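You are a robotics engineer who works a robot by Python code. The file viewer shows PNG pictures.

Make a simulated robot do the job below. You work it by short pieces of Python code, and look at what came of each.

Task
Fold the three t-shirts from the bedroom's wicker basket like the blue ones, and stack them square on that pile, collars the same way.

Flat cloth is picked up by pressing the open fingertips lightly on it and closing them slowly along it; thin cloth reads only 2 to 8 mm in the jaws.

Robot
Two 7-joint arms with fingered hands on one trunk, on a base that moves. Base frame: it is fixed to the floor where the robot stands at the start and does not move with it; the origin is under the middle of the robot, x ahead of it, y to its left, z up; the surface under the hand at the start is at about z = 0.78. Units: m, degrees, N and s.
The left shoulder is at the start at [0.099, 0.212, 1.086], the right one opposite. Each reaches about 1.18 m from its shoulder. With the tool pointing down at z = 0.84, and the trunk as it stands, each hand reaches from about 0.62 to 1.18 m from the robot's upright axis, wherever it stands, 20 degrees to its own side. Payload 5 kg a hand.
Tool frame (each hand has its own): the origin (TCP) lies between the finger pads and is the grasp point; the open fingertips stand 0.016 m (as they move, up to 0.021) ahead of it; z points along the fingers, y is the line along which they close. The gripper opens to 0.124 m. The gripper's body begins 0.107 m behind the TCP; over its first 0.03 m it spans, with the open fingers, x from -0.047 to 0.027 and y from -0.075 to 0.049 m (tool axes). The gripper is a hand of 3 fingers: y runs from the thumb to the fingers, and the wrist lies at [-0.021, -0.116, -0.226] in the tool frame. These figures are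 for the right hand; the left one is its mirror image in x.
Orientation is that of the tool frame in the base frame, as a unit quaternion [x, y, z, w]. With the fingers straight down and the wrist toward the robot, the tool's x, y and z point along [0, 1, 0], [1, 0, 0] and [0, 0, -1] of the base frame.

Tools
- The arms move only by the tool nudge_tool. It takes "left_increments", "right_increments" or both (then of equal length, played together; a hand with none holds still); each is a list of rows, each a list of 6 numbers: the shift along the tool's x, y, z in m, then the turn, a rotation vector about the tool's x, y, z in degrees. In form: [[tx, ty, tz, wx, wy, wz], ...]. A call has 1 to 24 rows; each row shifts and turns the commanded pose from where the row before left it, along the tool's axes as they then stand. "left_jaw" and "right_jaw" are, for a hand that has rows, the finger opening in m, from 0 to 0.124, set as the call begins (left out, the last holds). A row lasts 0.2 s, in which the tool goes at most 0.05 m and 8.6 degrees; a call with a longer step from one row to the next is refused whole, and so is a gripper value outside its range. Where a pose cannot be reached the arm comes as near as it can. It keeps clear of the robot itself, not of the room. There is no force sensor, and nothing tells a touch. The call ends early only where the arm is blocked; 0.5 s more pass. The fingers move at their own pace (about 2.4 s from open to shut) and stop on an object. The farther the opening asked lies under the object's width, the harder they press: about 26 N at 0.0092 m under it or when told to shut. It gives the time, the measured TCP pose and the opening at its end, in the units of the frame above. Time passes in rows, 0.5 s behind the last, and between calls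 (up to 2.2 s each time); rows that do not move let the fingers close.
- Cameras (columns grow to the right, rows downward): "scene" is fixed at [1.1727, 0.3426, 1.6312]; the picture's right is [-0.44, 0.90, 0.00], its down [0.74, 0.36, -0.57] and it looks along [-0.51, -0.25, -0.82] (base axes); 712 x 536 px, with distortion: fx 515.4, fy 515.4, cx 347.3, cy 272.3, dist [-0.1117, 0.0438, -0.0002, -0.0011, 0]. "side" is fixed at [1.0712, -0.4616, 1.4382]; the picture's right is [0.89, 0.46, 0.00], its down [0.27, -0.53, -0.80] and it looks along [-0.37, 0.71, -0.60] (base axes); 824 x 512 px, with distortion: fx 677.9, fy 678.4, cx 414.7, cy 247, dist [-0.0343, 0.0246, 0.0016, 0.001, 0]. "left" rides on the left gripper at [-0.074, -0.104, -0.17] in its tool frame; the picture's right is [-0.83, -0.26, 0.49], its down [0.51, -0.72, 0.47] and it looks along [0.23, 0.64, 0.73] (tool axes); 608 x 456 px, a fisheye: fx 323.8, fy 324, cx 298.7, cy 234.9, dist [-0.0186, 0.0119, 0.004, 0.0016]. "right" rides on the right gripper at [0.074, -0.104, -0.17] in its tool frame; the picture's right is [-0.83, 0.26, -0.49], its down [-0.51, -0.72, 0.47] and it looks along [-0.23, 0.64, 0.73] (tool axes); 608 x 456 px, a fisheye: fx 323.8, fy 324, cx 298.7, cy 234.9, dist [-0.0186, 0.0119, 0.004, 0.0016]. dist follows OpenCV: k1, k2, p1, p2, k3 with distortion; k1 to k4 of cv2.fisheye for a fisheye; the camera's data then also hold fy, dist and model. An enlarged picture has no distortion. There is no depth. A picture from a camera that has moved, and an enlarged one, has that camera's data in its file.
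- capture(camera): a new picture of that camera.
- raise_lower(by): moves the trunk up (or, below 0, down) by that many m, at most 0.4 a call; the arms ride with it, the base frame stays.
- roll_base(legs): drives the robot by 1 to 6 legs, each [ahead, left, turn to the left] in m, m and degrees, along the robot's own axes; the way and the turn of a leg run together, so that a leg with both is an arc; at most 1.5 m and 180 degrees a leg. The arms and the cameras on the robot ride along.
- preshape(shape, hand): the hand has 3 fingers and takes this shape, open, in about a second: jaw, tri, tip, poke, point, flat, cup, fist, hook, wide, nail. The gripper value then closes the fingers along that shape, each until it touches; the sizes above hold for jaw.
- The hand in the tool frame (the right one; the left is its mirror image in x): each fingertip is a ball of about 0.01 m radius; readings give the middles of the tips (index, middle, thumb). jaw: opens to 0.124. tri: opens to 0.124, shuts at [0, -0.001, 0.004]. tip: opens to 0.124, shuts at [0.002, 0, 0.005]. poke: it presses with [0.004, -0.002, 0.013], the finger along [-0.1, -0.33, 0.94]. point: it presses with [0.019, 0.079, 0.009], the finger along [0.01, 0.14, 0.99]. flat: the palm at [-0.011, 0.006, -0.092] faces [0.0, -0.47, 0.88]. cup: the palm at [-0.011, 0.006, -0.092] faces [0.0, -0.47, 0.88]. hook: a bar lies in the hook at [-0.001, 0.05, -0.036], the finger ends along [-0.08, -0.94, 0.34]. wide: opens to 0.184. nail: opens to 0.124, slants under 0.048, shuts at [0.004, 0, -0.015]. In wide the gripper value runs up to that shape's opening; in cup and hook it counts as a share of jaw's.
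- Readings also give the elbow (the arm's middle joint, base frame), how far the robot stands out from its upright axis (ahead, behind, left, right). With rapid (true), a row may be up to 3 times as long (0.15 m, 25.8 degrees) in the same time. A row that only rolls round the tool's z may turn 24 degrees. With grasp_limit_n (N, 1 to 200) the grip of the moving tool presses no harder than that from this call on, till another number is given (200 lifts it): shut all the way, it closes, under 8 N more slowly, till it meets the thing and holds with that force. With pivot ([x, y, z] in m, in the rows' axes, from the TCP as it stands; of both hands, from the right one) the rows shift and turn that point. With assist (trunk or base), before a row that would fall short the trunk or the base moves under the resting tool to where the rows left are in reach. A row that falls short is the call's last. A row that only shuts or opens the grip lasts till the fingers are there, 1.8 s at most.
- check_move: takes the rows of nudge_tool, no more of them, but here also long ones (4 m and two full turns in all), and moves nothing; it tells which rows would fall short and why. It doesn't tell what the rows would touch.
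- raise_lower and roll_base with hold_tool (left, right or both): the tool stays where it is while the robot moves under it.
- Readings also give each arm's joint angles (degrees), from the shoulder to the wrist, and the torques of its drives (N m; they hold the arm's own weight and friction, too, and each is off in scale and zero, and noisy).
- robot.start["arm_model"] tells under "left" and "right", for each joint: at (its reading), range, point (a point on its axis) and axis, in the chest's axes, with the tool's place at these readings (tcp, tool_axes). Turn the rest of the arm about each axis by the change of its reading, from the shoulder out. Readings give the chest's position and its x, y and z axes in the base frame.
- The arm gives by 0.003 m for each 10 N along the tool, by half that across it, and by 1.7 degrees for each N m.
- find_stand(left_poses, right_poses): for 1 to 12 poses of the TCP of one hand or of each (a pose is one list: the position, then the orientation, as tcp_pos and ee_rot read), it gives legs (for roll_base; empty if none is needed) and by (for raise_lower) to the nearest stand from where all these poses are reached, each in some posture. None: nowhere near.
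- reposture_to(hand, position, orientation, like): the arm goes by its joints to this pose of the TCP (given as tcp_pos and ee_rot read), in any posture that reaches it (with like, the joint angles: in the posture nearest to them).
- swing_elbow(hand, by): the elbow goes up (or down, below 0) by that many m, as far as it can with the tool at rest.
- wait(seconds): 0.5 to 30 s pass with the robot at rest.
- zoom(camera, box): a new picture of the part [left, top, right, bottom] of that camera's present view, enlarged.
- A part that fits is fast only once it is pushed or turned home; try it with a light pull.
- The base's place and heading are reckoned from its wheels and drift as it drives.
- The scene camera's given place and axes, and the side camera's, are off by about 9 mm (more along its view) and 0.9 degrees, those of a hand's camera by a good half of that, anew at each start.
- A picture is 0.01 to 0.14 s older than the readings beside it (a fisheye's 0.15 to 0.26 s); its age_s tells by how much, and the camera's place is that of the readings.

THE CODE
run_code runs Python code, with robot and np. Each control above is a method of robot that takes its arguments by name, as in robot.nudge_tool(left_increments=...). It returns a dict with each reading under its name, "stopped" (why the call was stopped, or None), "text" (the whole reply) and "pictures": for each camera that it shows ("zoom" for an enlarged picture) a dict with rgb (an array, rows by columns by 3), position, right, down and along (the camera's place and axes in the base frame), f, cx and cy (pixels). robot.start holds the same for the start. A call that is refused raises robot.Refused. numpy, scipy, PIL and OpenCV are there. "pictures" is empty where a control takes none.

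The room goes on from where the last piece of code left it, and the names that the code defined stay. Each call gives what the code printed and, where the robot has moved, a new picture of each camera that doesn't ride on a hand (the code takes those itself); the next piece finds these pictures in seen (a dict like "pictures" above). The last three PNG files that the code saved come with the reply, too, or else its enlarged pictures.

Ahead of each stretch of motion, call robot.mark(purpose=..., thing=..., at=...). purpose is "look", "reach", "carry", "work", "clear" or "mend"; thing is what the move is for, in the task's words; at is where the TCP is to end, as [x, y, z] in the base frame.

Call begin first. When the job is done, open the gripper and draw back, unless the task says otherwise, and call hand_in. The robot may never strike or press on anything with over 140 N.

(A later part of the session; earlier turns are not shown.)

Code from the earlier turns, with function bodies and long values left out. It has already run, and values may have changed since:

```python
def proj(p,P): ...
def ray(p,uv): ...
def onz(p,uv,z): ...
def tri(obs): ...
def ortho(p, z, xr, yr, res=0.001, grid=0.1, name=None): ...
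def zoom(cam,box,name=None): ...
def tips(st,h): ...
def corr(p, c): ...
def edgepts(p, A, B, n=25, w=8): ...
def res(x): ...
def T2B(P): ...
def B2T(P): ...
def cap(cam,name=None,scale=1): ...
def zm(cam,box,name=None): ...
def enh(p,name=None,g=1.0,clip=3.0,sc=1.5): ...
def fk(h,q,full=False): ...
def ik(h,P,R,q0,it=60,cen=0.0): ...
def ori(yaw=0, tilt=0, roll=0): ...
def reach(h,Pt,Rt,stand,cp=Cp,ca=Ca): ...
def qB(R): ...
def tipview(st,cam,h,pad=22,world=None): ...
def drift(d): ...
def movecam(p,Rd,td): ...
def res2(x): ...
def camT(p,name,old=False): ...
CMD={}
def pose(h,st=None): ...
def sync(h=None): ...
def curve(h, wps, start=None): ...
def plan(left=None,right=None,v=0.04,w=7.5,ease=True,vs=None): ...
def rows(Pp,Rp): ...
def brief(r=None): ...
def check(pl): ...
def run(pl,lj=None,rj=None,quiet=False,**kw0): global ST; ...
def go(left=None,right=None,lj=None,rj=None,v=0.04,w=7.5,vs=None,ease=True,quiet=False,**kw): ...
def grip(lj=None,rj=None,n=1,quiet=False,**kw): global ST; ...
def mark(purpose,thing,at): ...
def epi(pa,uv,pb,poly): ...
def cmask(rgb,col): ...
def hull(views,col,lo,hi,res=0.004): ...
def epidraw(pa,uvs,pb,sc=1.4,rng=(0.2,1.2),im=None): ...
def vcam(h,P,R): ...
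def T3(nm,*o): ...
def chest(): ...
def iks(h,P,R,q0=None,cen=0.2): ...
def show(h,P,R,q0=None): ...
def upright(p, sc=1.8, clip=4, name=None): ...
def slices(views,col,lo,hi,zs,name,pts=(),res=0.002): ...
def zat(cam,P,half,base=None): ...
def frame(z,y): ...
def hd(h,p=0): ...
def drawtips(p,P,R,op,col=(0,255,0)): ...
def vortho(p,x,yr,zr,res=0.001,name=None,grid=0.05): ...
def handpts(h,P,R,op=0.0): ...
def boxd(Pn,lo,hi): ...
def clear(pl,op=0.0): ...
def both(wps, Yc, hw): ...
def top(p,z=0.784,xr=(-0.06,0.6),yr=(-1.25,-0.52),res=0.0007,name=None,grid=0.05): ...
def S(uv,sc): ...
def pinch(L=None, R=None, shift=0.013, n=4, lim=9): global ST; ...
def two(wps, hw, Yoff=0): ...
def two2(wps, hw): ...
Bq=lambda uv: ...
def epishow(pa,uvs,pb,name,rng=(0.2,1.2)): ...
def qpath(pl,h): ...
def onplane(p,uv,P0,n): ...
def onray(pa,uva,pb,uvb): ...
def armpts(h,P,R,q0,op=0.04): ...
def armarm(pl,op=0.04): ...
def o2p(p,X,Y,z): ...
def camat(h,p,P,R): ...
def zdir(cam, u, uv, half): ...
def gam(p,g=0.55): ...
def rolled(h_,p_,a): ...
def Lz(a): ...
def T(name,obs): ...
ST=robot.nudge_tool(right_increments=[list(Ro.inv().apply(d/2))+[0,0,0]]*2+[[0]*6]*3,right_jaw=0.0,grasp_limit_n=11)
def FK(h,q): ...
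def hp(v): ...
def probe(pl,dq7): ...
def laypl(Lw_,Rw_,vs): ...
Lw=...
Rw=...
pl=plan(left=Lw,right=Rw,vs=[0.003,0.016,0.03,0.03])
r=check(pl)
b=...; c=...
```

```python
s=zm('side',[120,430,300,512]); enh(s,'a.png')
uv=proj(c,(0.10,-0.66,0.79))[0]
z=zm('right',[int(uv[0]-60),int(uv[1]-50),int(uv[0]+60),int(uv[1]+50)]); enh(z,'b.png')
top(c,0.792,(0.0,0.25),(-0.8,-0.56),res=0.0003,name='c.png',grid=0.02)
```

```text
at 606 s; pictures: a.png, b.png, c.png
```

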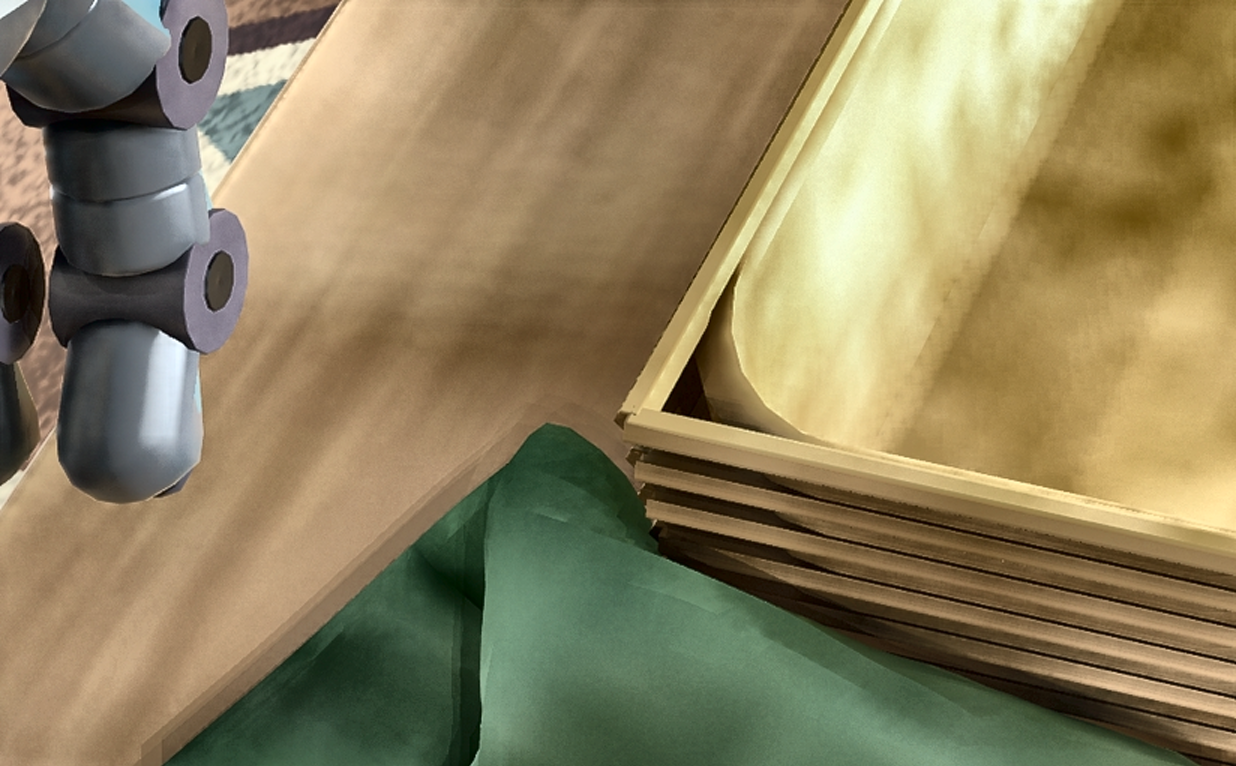

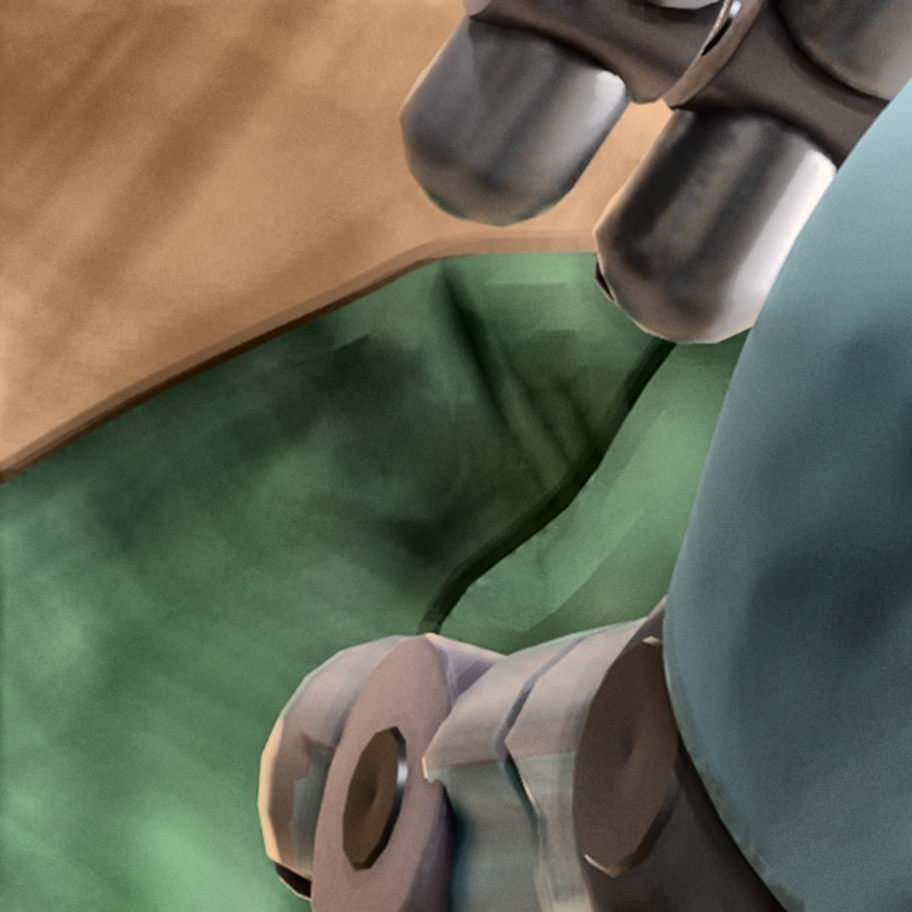

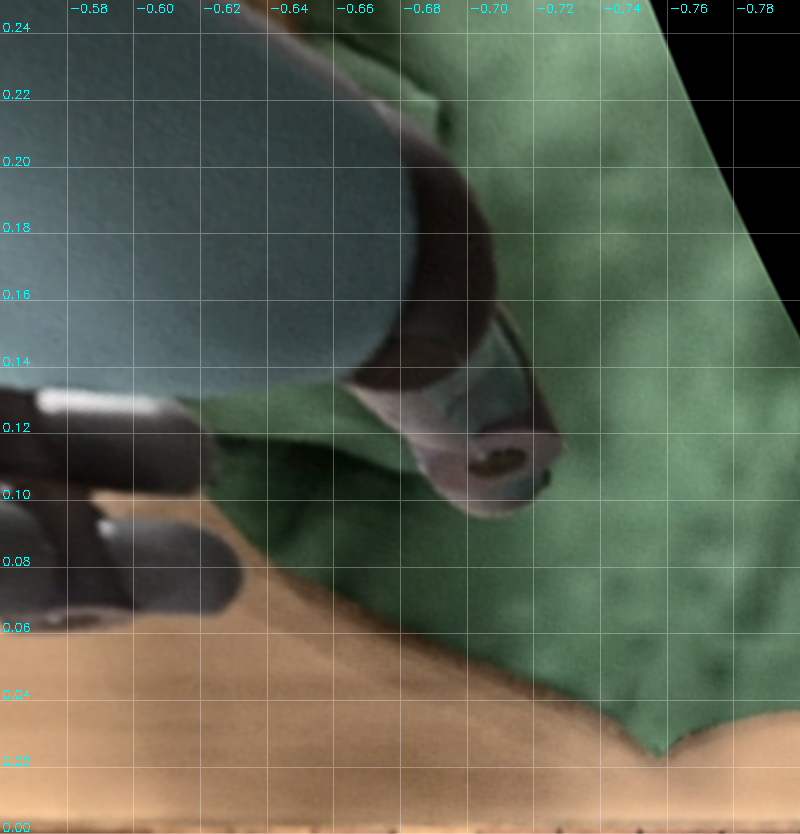

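```python
print(onz(s,S((552,425),1.5),0.795))
pl=plan(left=[((0.487,-0.662,0.82),ori(-90,0,7)),((0.488,-0.660,0.797),ori(-90,0,8))],right=[((0.080,-0.662,0.852),ori(104,0,-2)),((0.091,-0.643,0.7955),ori(105,0,-2))],vs=[0.022,0.013])
clear(pl,0.05); armarm(pl,0.05); r=check(pl)
```

```text
[[ 0.09091649 -0.61757258  0.795     ]]
left clear: basket 0.059@10 table 0.000 pile 0.274 arm 0.108 ikerr 0.000 end q [104  10 -65  23 100 -72 -89]
right clear: basket 0.016@10 table -0.000 pile 0.173 arm 0.063 ikerr 0.000 end q [ 71  20 -51 105  71 -85 -42]
hand-hand 0.245@10
arm-arm [0.124 0.118 0.11  0.104 0.103 0.103 0.104 0.106 0.108 0.11  0.112]
check: every row is in reach
left fingertips at the last pose, as now bent (base frame): [[1.05, -0.146, 0.79], [1.072, -0.141, 0.793], [1.042, -0.081, 0.792]]
right fingertips at the last pose, as now bent (base frame): [[0.638, -0.166, 0.791], [0.659, -0.155, 0.792], [0.675, -0.218, 0.793]]
at 606 s; pictures: scene, side
```

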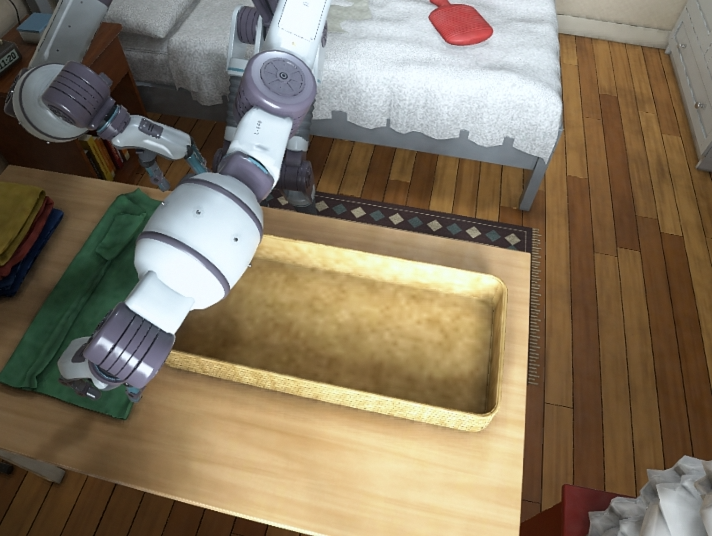

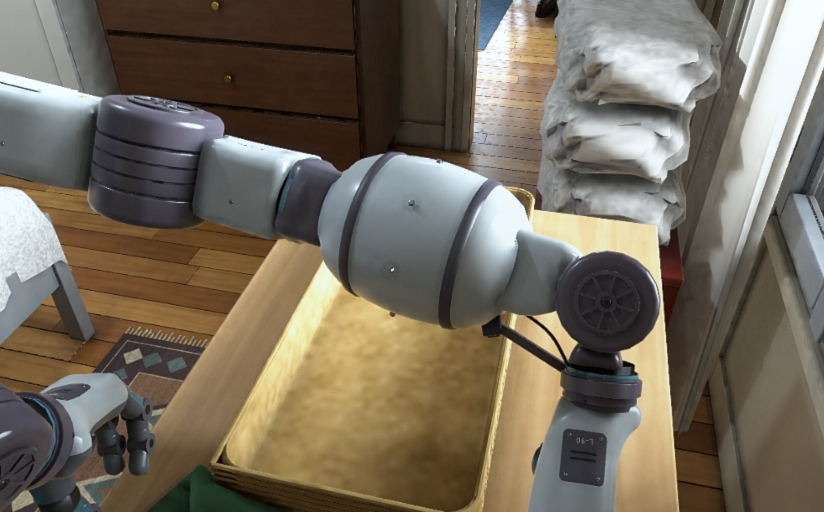

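```python
pl=plan(left=[((0.487,-0.662,0.82),ori(-90,0,7)),((0.488,-0.660,0.797),ori(-90,0,8))],right=[((0.080,-0.655,0.852),ori(104,0,-2)),((0.092,-0.635,0.7955),ori(105,0,-2))],vs=[0.022,0.013])
clear(pl,0.048)
mark('reach','green t-shirt: left sleeve and left hem corner',(0.092,-0.635,0.7955))
run(pl,lj=0.05,rj=0.048)
c=cap('right'); uc=upright(c,1.5,3,'a.png')
b=cap('left'); ub=upright(b,1.5,3,'b.png')
s=zm('side',[90,400,300,512]); enh(s,'c.png')
```

```text
left clear: basket 0.059@10 table 0.000 pile 0.275 arm 0.108 ikerr 0.000 end q [104  10 -65  23 100 -72 -89]
right clear: basket 0.015@10 table -0.000 pile 0.180 arm 0.062 ikerr 0.000 end q [ 72  19 -51 104  71 -84 -42]
hand-hand 0.240@10
t=607.9 stop=None
 left p=[ 0.4878 -0.6607  0.798 ] err=[-0.2 -0.7  1. ] 0.5deg open=0.0464 q=[105  11 -69  26 104 -71 -88] el=[ 0.04 -0.48  1.08]
 right p=[ 0.0897 -0.6357  0.7972] err=[-2.3 -0.7  1.7] 0.3deg open=0.0473 q=[ 72  19 -51 105  71 -85 -41] el=[-0.1  -1.09  0.87]
at 608 s; pictures: scene, side, a.png, b.png, c.png
```

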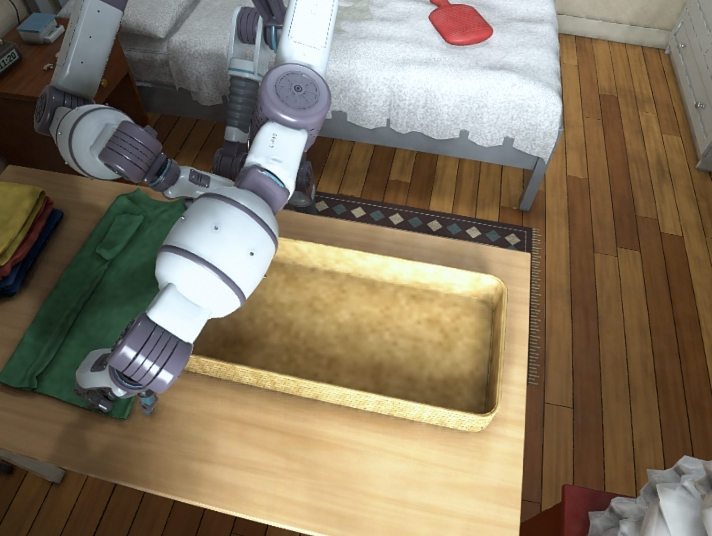

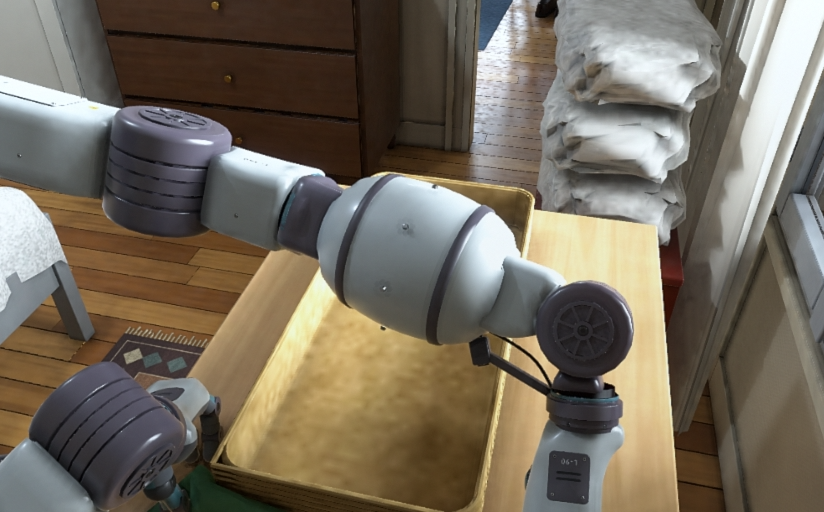

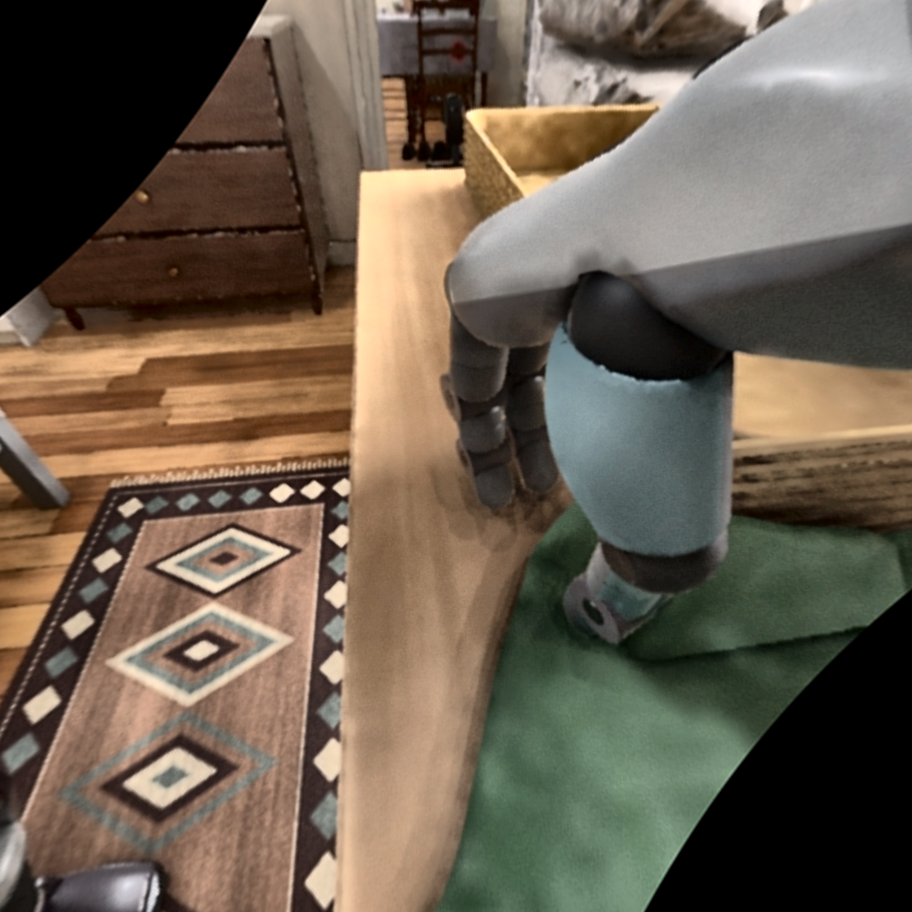

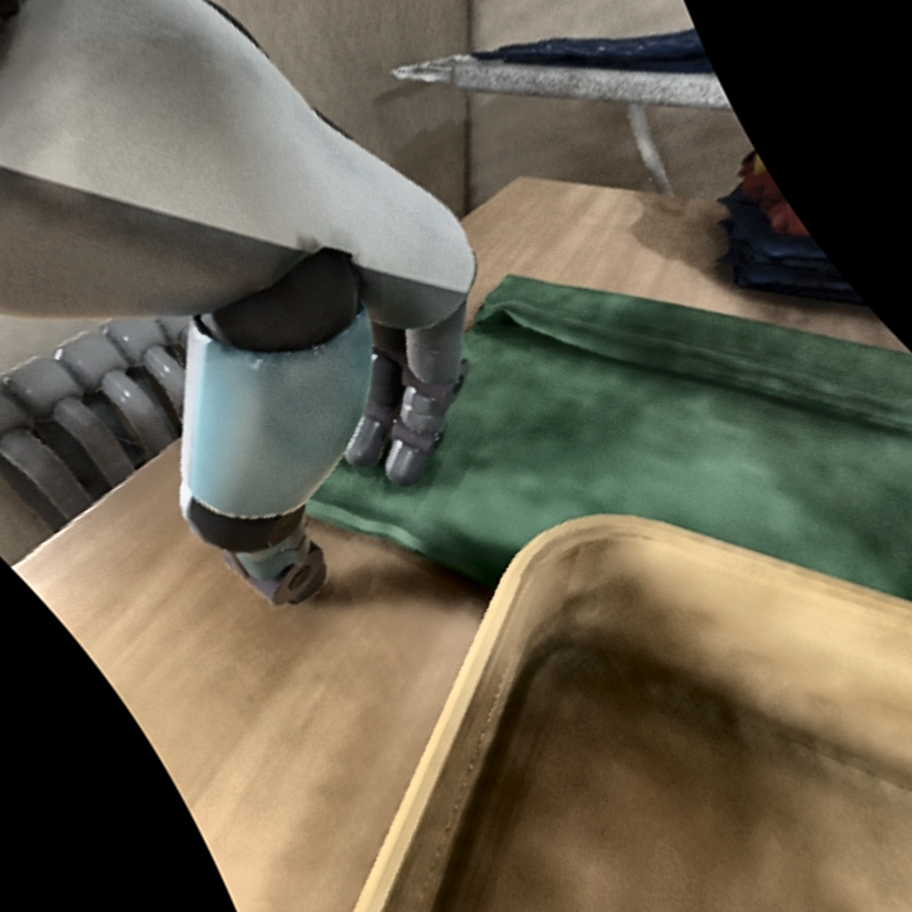

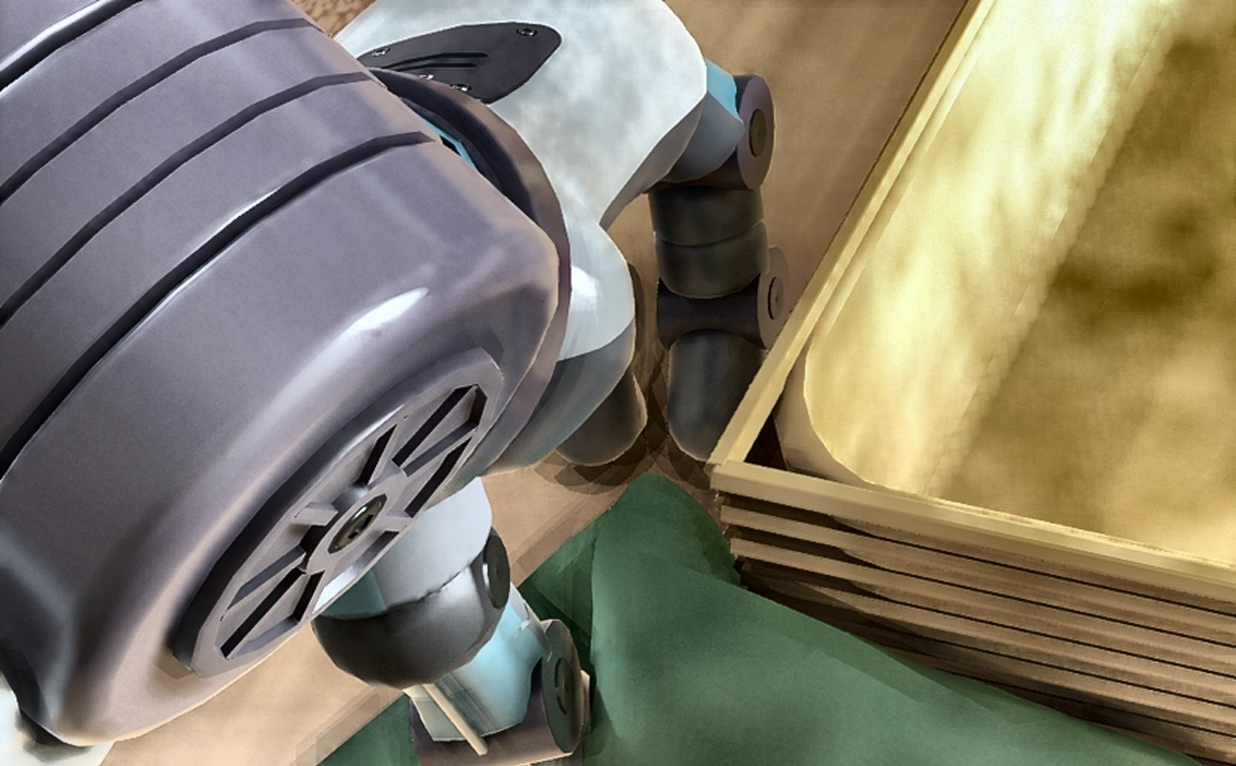

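```python
pinch(L=0.011,R=-0.010,n=4,lim=9)
print(CMD['left'][0],CMD['right'][0])
if ST['left_opening']>0.0005 or True:
    c=cap('right'); uc=upright(c,1.3,3,'a.png')
    b=cap('left'); ub=upright(b,1.3,3,'b.png')
Lw=[((0.488,-0.688,0.836),ori(-90,0,9)),((0.488,-0.735,0.856),ori(-90,0,10)),((0.488,-0.768,0.840),ori(-90,0,12)),((0.488,-0.781,0.809),ori(-90,0,13))]
Rw=[((0.091,-0.666,0.845),ori(101,0,-1)),((0.089,-0.722,0.872),ori(95,0,3)),((0.088,-0.772,0.858),ori(89,0,7)),((0.088,-0.794,0.826),ori(85,0,9))]
pl=plan(left=Lw,right=Rw,v=0.019); clear(pl); armarm(pl,0)
```

```text
t=609.6 stop=None
 left p=[ 0.4862 -0.6742  0.7997] err=[-1.8 -3.2  2.7] 0.5deg open=0.0046 q=[105  11 -69  26 104 -70 -87] el=[ 0.05 -0.48  1.08]
 right p=[ 0.093  -0.647   0.7974] err=[-1.6 -2.3  1.9] 0.4deg open=0.0095 q=[ 72  20 -51 105  72 -85 -42] el=[-0.1  -1.1   0.87]
[ 0.488 -0.671  0.797] [ 0.09458819 -0.64465926  0.7955    ]
left clear: basket 0.059@0 table 0.000 pile 0.182 arm 0.107 ikerr 0.000 end q [104   7 -71  34 100 -62 -79]
right clear: basket 0.007@0 table -0.000 pile 0.084 arm 0.061 ikerr 0.000 end q [ 66  34 -39 112  79 -87 -27]
hand-hand 0.221@13
arm-arm [0.111 0.11  0.109 0.109 0.111 0.112 0.116 0.12  0.127 0.135 0.141 0.145
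 0.148 0.149]
at 611 s; pictures: scene, side, a.png, b.png
```

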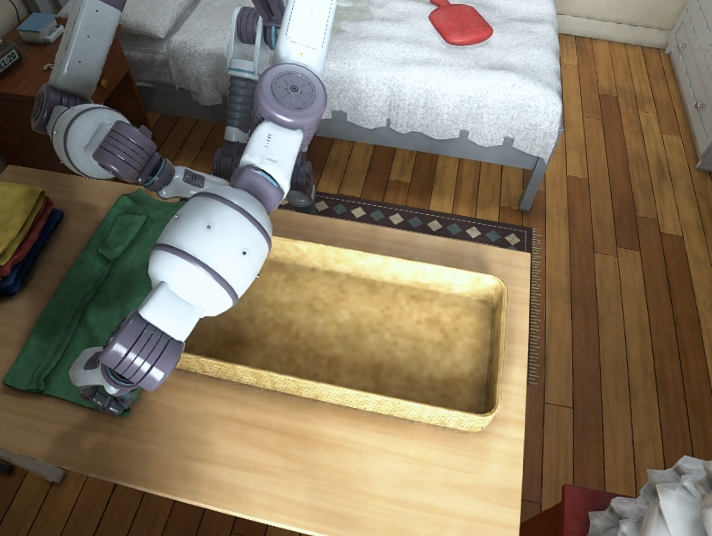

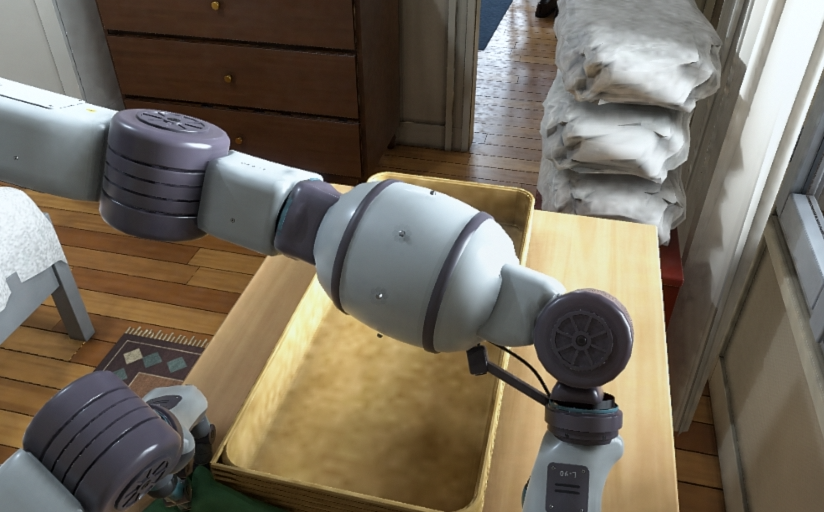

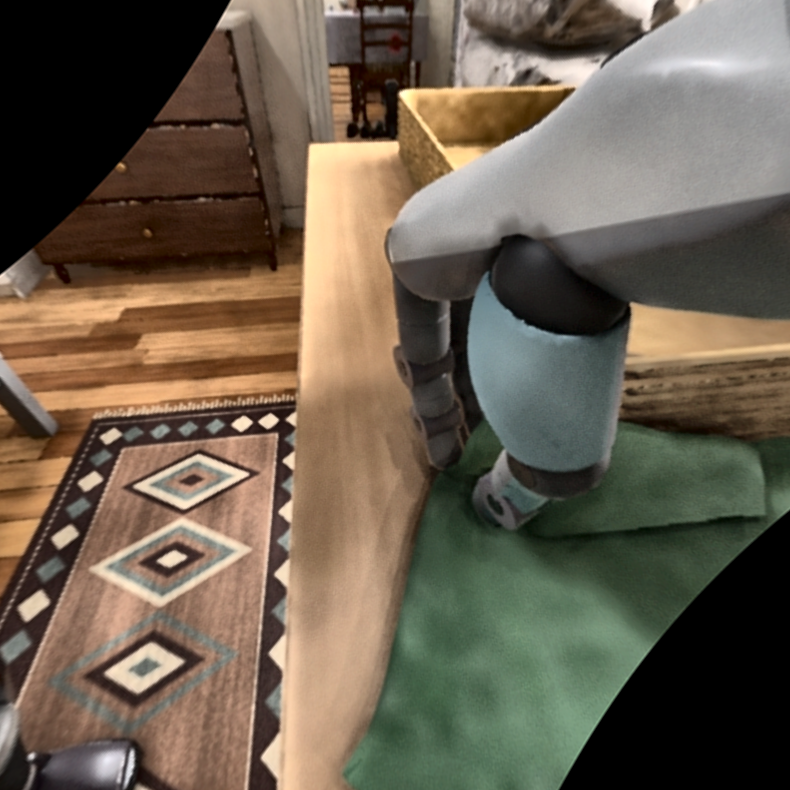

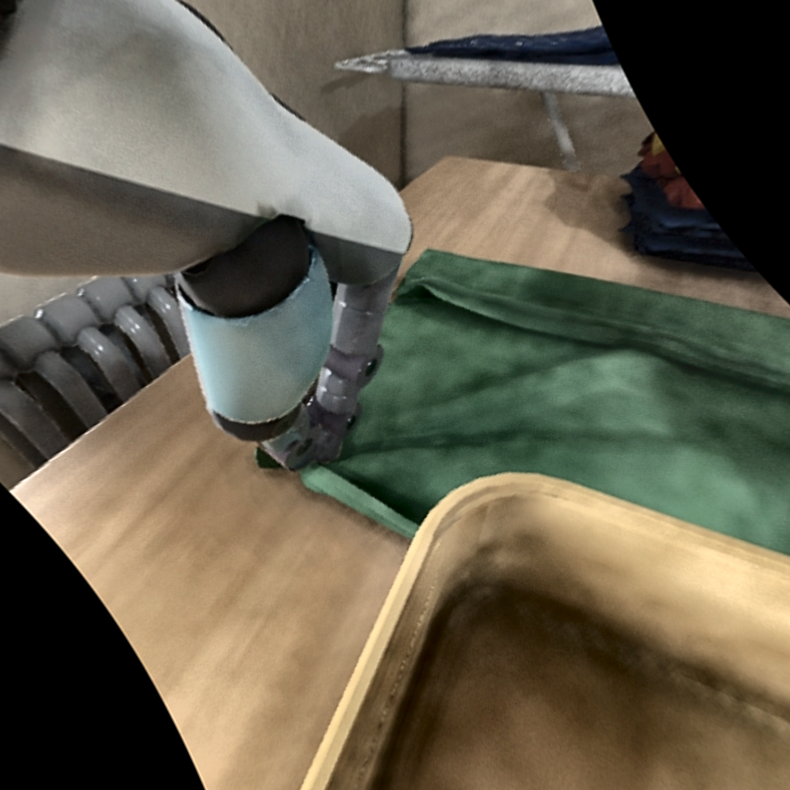

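```python
e=zm('scene',[0,150,280,430]); top(e,0.79,(-0.02,0.56),(-1.02,-0.6),res=0.0006,name='a.png',grid=0.02)
print(ST['right_fingertips'],ST['left_fingertips'])
```

```text
[[0.0086, 0.0115, 0.0053], [-0.0159, 0.0098, 0.005], [-0.0005, -0.0196, 0.0035]] [[-0.0081, 0.0138, 0.0049], [0.0153, 0.0088, 0.0049], [0.0, -0.0148, 0.0036]]
at 611 s; pictures: a.png
```

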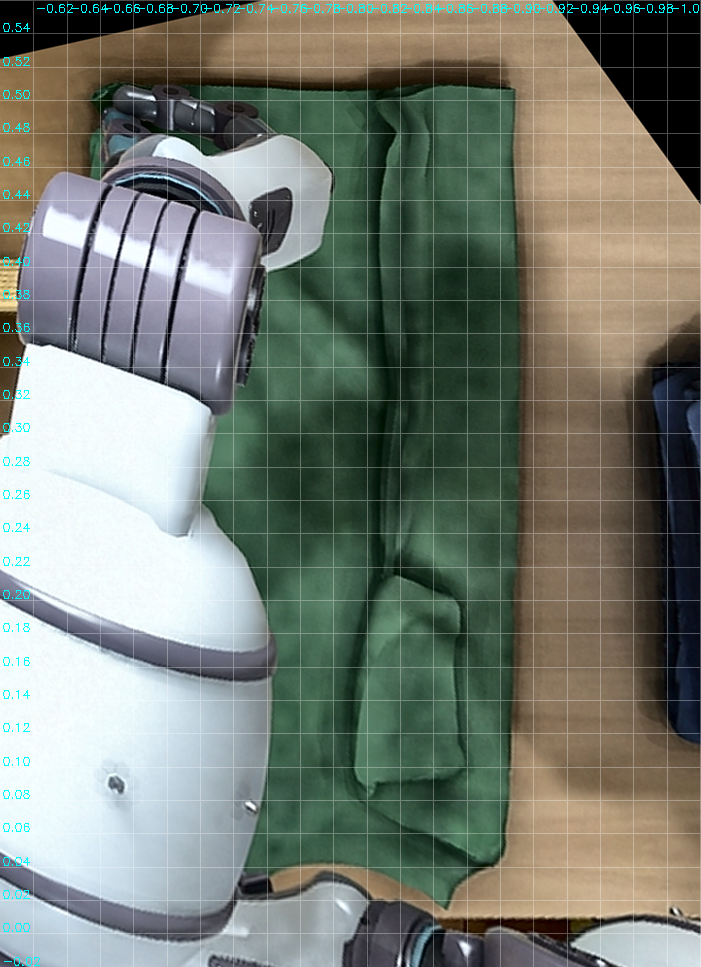

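```python
Lw=[((0.488,-0.684,0.832),ori(-90,0,9)),((0.488,-0.724,0.849),ori(-90,0,10)),((0.488,-0.756,0.836),ori(-90,0,12)),((0.488,-0.768,0.809),ori(-90,0,13))]
Rw=[((0.091,-0.666,0.845),ori(101,0,-1)),((0.089,-0.720,0.871),ori(95,0,3)),((0.089,-0.769,0.858),ori(89,0,7)),((0.089,-0.790,0.826),ori(85,0,9))]
pl=plan(left=Lw,right=Rw,v=0.018)
mark('work','green t-shirt: fold the left third over',(0.089,-0.79,0.826))
run(pl)
e=zm('scene',[0,150,280,430]); top(e,0.79,(-0.06,0.6),(-1.1,-0.5),res=0.0007,name='a.png')
c=cap('right'); uc=upright(c,1.5,3,'b.png')
b=cap('left'); top(b,0.79,(0.0,0.58),(-0.98,-0.58),res=0.0006,name='c.png')
```

```text
t=614.0 stop=None
 left p=[ 0.4872 -0.7701  0.8068] err=[-0.8 -2.1 -2.2] 0.3deg open=0.0003 q=[104   8 -70  34  99 -63 -79] el=[ 0.04 -0.5   1.07]
 right p=[ 0.0872 -0.7912  0.8271] err=[-1.8 -1.2  1.1] 0.4deg open=0.0000 q=[ 66  34 -40 112  79 -87 -27] el=[-0.15 -1.21  0.89]
at 618 s; pictures: scene, side, a.png, b.png, c.png
```

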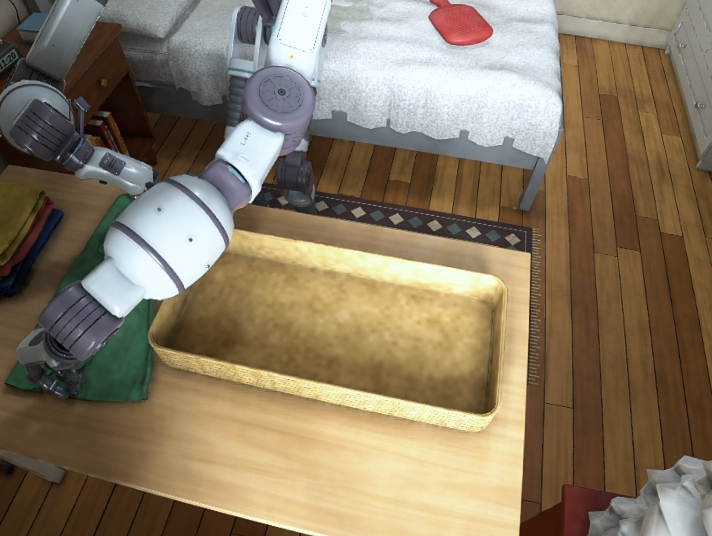

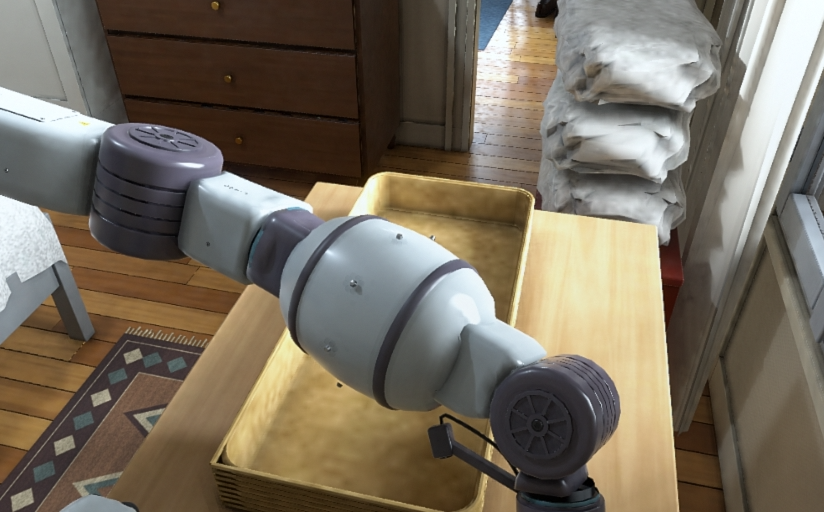

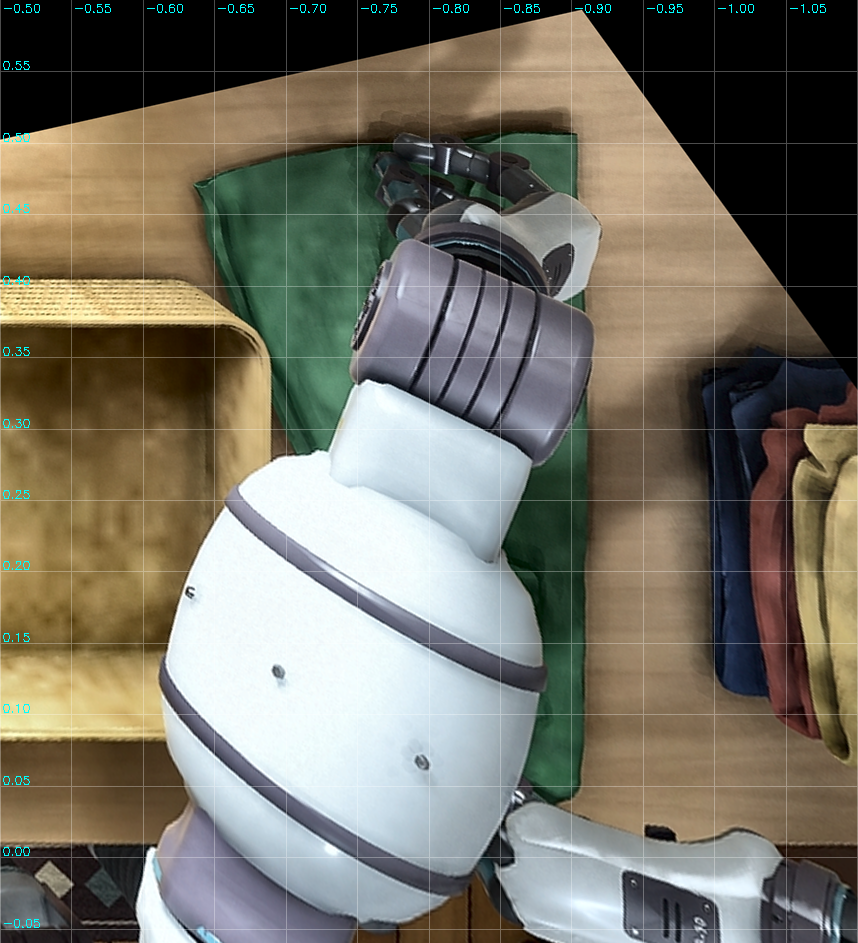

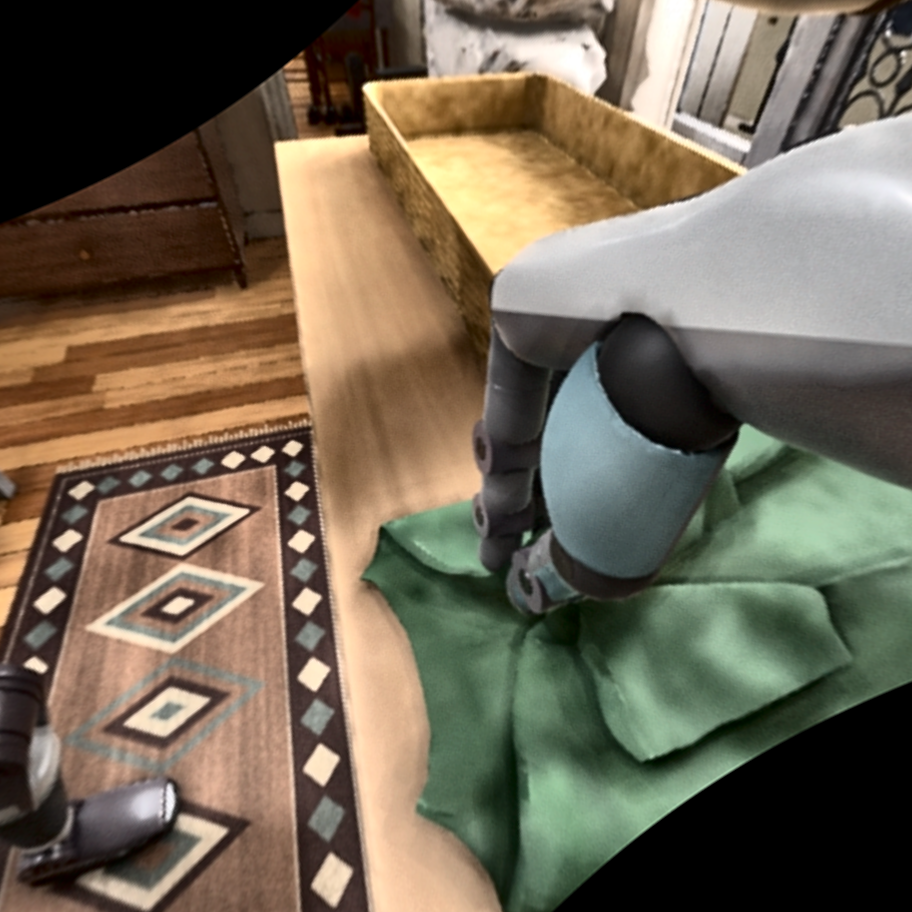

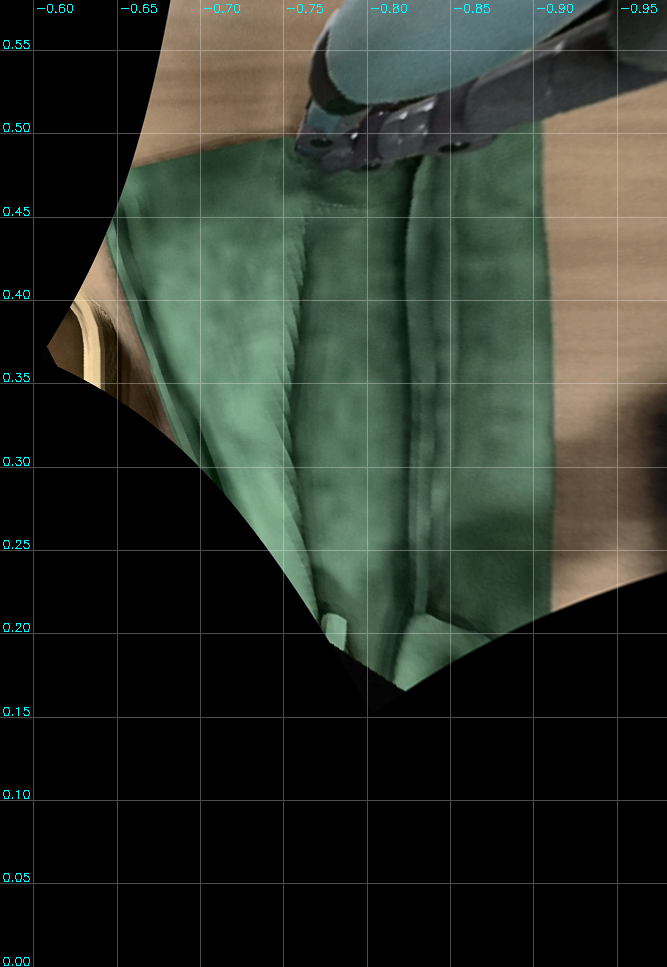

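```python
s=zm('scene',[20,300,190,430]); enh(s,'a.png')
b=cap('left'); ub=upright(b,1.8,3,'b.png')
s2=zm('scene',[110,320,180,420]); enh(s2,'c.png')
print(ST['left_fingertips'])
```

```text
[[-0.009, 0.0055, 0.0047], [0.0153, 0.0056, 0.0042], [0.0007, -0.005, 0.0024]]
at 622 s; pictures: a.png, b.png, c.png
```

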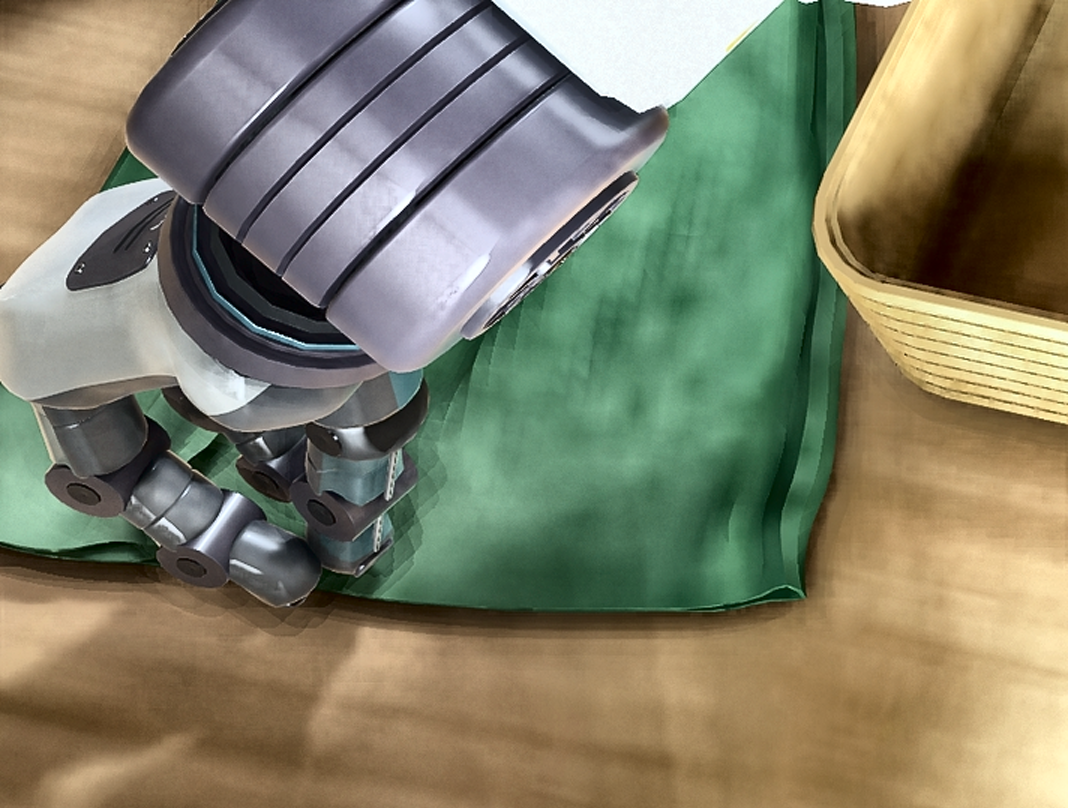

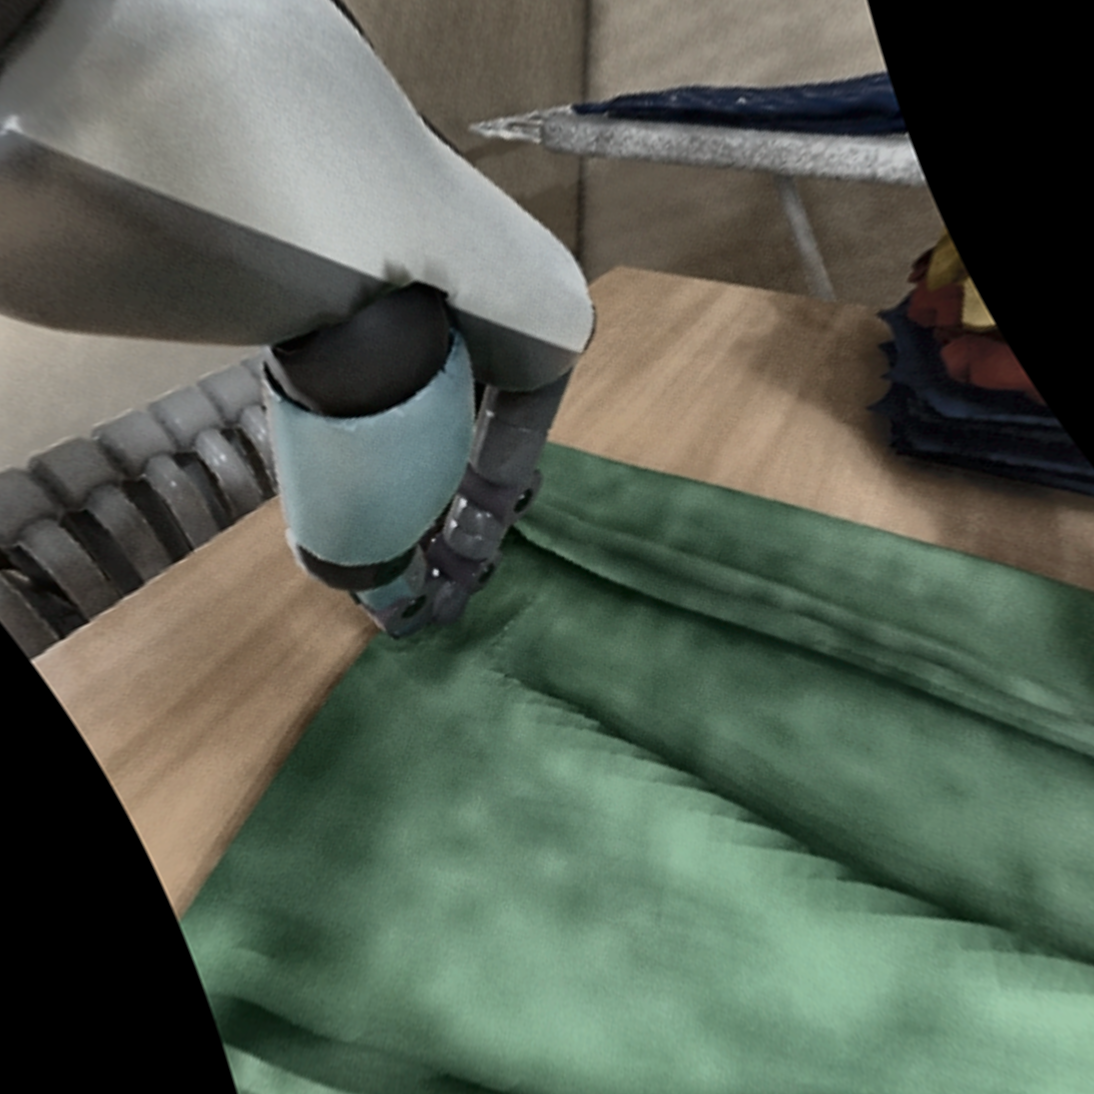

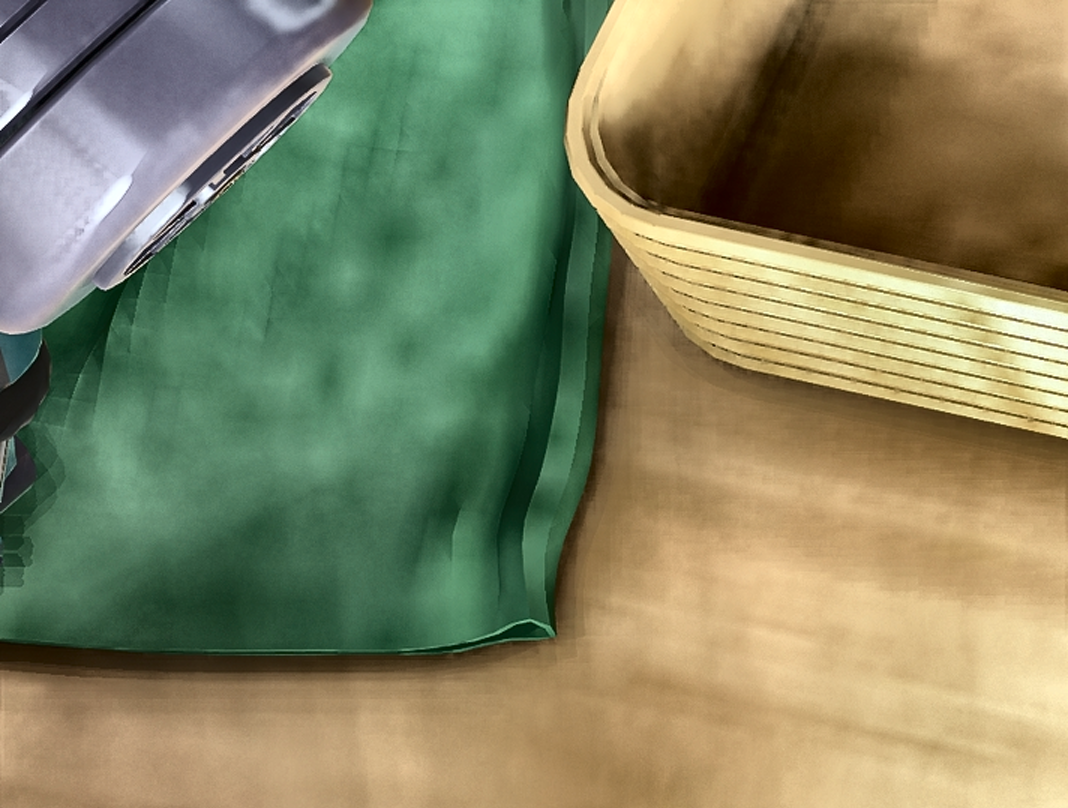

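```python
print(onz(s2,S((553,636),1.5),0.785),onz(s2,S((590,470),1.5),0.785),onz(s2,S((610,240),1.5),0.785))
mark('mend','green t-shirt: left hem corner, slipped from the pinch',(0.451,-0.649,0.796))
pl=plan(left=[((0.482,-0.752,0.838),ori(-88,0,10)),((0.460,-0.675,0.838),ori(-82,1,5)),((0.452,-0.650,0.815),ori(-79,1.5,3)),((0.452,-0.649,0.796),ori(-79,1.5,2))],vs=[0.02,0.025,0.02,0.011])
clear(pl,0.055); armarm(pl,0.055)
run(pl,lj=0.056)
s2=zm('scene',[90,330,190,430]); enh(s2,'c.png')
b=cap('left'); ub=upright(b,1.5,3,'b.png')
```

```text
[[ 0.47033731 -0.63739052  0.785     ]] [[ 0.43320109 -0.64601839  0.785     ]] [[ 0.38016164 -0.66572515  0.785     ]]
left clear: basket 0.022@9 table 0.001 pile 0.182 arm 0.096 ikerr 0.000 end q [101  20 -69  44 102 -66 -67]
arm-arm [0.152 0.159 0.172 0.183 0.2   0.218 0.231 0.236 0.233 0.23  0.228]
t=624.9 stop=None
 left p=[ 0.4504 -0.6508  0.7977] err=[-1.6 -1.8  1.7] 0.3deg open=0.0552 q=[101  21 -70  44 102 -66 -67] el=[ 0.02 -0.4   1.06]
 right p=[ 0.0872 -0.7916  0.8264] err=[-1.8 -1.6  0.4] 0.4deg open=0.0000 q=[ 67  34 -40 112  79 -87 -27] el=[-0.16 -1.21  0.88]
at 625 s; pictures: scene, side, c.png, b.png
```

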